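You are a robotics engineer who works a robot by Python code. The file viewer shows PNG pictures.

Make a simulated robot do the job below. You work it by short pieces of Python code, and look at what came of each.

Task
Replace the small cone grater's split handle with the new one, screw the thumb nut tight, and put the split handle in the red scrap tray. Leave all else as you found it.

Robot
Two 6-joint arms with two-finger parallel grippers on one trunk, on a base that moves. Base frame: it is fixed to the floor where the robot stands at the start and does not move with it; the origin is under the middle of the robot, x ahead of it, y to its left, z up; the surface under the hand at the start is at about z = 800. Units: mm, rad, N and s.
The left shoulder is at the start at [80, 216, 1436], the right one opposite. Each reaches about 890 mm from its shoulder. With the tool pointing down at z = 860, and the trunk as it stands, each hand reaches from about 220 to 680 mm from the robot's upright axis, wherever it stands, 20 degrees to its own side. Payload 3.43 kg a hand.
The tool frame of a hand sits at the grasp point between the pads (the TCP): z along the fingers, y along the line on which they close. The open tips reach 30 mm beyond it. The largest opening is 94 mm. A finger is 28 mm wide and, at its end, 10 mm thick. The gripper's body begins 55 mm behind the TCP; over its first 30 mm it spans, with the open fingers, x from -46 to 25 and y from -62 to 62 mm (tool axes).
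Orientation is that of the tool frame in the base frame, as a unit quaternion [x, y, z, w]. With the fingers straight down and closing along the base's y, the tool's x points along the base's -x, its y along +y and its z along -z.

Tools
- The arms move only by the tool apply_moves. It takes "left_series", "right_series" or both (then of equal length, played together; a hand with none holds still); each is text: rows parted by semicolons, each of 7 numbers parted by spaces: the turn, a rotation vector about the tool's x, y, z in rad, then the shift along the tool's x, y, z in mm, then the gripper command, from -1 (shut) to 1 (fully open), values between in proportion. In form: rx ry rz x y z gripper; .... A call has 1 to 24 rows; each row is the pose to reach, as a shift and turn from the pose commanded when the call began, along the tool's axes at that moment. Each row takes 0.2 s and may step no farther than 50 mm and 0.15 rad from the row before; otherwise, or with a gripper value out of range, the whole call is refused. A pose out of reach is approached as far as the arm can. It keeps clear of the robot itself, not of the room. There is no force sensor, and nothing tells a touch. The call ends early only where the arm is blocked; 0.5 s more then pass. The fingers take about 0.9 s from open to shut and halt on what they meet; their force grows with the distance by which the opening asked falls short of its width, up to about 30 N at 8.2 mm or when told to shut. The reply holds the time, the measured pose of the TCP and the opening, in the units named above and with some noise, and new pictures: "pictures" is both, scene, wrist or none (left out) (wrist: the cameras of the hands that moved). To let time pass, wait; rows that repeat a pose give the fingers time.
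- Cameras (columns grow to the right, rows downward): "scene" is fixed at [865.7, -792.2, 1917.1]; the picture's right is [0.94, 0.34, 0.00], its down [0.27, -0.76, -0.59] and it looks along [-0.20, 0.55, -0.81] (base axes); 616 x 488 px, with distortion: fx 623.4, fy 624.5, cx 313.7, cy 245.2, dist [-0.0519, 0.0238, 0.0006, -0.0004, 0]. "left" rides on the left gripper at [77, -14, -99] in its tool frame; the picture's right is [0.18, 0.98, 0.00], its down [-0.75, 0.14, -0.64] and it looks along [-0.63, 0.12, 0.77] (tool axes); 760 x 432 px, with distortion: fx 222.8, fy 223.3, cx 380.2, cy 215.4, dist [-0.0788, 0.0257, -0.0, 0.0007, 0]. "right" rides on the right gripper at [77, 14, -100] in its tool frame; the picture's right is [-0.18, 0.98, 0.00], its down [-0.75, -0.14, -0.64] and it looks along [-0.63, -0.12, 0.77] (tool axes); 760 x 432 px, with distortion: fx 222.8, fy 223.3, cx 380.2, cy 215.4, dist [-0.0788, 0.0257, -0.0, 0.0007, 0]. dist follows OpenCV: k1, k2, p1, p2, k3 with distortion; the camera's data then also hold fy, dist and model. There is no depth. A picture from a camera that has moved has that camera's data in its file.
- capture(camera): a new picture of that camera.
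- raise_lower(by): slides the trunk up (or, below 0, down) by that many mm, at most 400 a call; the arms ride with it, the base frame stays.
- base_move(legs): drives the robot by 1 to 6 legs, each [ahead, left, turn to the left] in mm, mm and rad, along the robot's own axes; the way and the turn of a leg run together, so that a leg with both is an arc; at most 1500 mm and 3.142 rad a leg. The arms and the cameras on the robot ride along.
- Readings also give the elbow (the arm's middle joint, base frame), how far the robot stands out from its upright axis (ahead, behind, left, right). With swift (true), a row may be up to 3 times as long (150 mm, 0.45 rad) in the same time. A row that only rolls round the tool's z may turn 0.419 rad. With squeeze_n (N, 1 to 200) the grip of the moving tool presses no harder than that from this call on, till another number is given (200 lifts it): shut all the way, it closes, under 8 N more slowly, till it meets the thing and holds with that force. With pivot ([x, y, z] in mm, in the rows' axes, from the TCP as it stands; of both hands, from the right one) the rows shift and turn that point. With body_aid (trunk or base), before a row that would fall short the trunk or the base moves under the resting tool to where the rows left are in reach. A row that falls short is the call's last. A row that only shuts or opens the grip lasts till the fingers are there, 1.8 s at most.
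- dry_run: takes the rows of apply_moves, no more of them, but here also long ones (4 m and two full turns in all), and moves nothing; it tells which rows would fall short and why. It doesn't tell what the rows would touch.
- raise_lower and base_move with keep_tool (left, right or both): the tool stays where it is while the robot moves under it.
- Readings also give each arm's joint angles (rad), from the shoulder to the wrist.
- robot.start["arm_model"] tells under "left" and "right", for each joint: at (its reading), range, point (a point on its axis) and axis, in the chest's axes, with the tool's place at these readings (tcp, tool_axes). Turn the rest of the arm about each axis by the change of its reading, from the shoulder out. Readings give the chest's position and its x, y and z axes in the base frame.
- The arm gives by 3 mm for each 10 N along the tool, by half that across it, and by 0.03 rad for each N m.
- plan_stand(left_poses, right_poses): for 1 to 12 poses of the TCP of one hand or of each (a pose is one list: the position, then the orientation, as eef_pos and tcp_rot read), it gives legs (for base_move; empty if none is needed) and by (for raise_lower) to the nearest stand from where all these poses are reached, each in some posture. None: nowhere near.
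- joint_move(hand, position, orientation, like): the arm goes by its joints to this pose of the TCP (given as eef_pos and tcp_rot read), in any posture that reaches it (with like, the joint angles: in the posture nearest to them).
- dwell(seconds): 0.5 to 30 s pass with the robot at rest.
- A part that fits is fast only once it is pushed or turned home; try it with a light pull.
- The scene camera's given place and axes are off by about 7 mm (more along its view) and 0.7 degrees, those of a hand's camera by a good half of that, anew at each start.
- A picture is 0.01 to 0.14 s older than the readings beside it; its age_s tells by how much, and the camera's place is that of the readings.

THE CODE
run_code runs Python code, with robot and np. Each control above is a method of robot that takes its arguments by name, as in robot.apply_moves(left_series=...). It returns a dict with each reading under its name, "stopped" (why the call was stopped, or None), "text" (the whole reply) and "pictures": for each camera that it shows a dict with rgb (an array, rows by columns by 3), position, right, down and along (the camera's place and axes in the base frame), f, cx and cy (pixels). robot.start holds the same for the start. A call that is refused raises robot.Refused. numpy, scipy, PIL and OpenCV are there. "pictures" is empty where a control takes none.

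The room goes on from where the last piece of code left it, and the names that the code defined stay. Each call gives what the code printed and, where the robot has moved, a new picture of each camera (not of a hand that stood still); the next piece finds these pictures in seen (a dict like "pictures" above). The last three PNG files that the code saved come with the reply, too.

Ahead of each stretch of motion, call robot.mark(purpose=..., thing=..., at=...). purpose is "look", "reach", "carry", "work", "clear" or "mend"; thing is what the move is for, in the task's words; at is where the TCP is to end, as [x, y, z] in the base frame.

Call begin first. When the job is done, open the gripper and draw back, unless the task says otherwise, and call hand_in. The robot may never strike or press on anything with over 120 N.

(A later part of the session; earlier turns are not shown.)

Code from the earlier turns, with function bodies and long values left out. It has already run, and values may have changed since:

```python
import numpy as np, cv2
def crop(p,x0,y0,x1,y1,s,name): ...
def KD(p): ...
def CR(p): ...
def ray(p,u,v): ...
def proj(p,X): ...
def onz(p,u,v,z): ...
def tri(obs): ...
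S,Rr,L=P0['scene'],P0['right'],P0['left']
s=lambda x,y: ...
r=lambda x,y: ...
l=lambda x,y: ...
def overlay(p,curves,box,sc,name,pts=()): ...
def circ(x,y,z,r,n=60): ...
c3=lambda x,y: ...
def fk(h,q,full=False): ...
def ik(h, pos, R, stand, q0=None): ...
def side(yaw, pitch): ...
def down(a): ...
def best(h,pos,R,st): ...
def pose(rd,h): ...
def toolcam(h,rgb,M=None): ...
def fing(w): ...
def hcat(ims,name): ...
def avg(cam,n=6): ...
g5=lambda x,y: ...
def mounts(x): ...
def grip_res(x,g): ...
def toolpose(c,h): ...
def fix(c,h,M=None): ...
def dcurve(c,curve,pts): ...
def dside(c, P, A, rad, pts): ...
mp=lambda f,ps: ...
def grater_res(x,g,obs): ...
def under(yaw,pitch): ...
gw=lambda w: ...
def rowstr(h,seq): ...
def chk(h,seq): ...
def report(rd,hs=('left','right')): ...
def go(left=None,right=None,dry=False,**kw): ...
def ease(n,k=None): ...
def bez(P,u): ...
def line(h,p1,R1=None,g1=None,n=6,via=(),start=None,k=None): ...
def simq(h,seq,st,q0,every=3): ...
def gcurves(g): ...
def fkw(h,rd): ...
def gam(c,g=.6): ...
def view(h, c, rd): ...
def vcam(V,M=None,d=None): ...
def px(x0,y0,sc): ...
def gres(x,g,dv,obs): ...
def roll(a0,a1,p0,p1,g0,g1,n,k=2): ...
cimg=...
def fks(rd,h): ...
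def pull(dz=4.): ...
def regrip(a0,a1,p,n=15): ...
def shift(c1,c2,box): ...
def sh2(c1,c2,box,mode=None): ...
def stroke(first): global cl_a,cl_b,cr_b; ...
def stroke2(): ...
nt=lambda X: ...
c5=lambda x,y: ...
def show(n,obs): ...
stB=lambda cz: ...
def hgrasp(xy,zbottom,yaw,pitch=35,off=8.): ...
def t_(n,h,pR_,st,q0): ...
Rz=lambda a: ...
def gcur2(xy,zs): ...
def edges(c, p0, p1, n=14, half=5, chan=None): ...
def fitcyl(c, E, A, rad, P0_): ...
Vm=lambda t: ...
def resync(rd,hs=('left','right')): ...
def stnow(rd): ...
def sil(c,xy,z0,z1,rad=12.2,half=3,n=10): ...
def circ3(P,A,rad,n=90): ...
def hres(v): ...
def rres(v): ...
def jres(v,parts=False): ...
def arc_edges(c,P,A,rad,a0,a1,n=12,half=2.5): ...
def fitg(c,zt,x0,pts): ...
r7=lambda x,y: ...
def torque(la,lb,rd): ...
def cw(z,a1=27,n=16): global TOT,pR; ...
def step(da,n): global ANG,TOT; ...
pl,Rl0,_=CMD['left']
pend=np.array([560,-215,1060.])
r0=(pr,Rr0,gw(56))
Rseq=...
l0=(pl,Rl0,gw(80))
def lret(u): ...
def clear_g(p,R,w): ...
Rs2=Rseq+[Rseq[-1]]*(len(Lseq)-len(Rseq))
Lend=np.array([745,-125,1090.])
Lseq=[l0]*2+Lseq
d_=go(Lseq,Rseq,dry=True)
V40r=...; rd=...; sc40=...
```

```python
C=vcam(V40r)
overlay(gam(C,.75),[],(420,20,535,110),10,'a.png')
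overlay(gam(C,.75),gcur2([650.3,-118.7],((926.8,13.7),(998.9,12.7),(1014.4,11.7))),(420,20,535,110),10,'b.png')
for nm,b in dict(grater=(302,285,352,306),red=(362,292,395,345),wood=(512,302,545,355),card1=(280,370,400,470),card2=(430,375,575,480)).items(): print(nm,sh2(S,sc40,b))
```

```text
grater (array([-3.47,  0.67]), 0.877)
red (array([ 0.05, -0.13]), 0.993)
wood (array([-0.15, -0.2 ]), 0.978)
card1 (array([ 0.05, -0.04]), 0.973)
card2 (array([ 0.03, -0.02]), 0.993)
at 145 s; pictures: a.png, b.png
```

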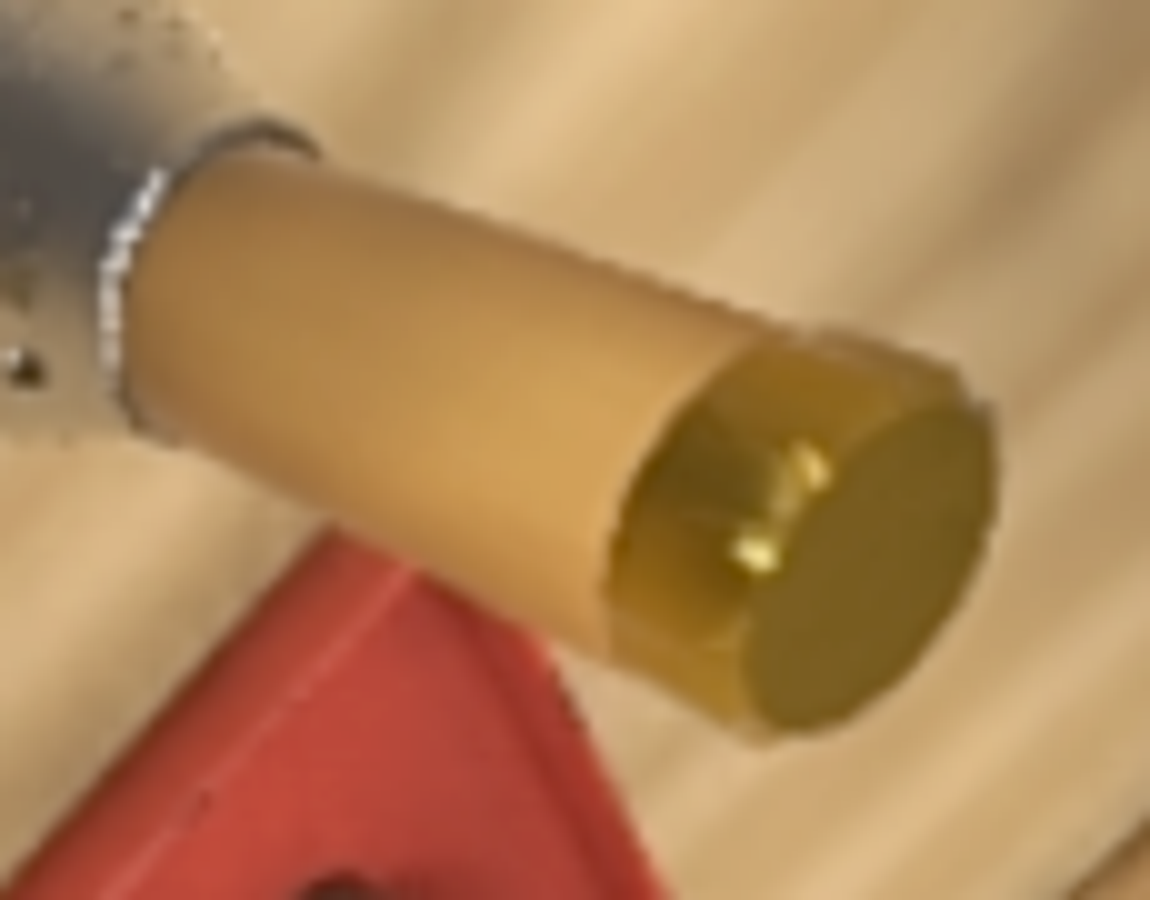

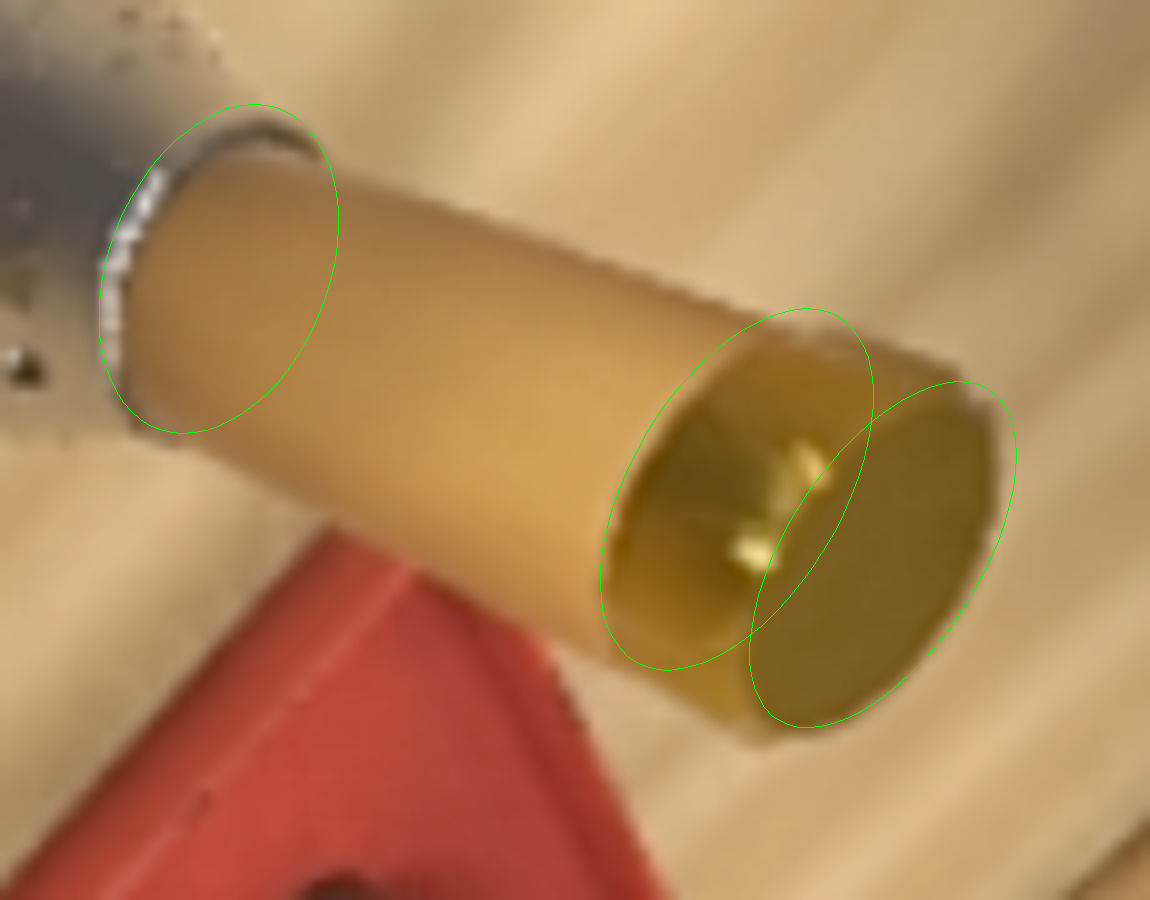

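Request:
hand_in()

```text
Handed in.
```

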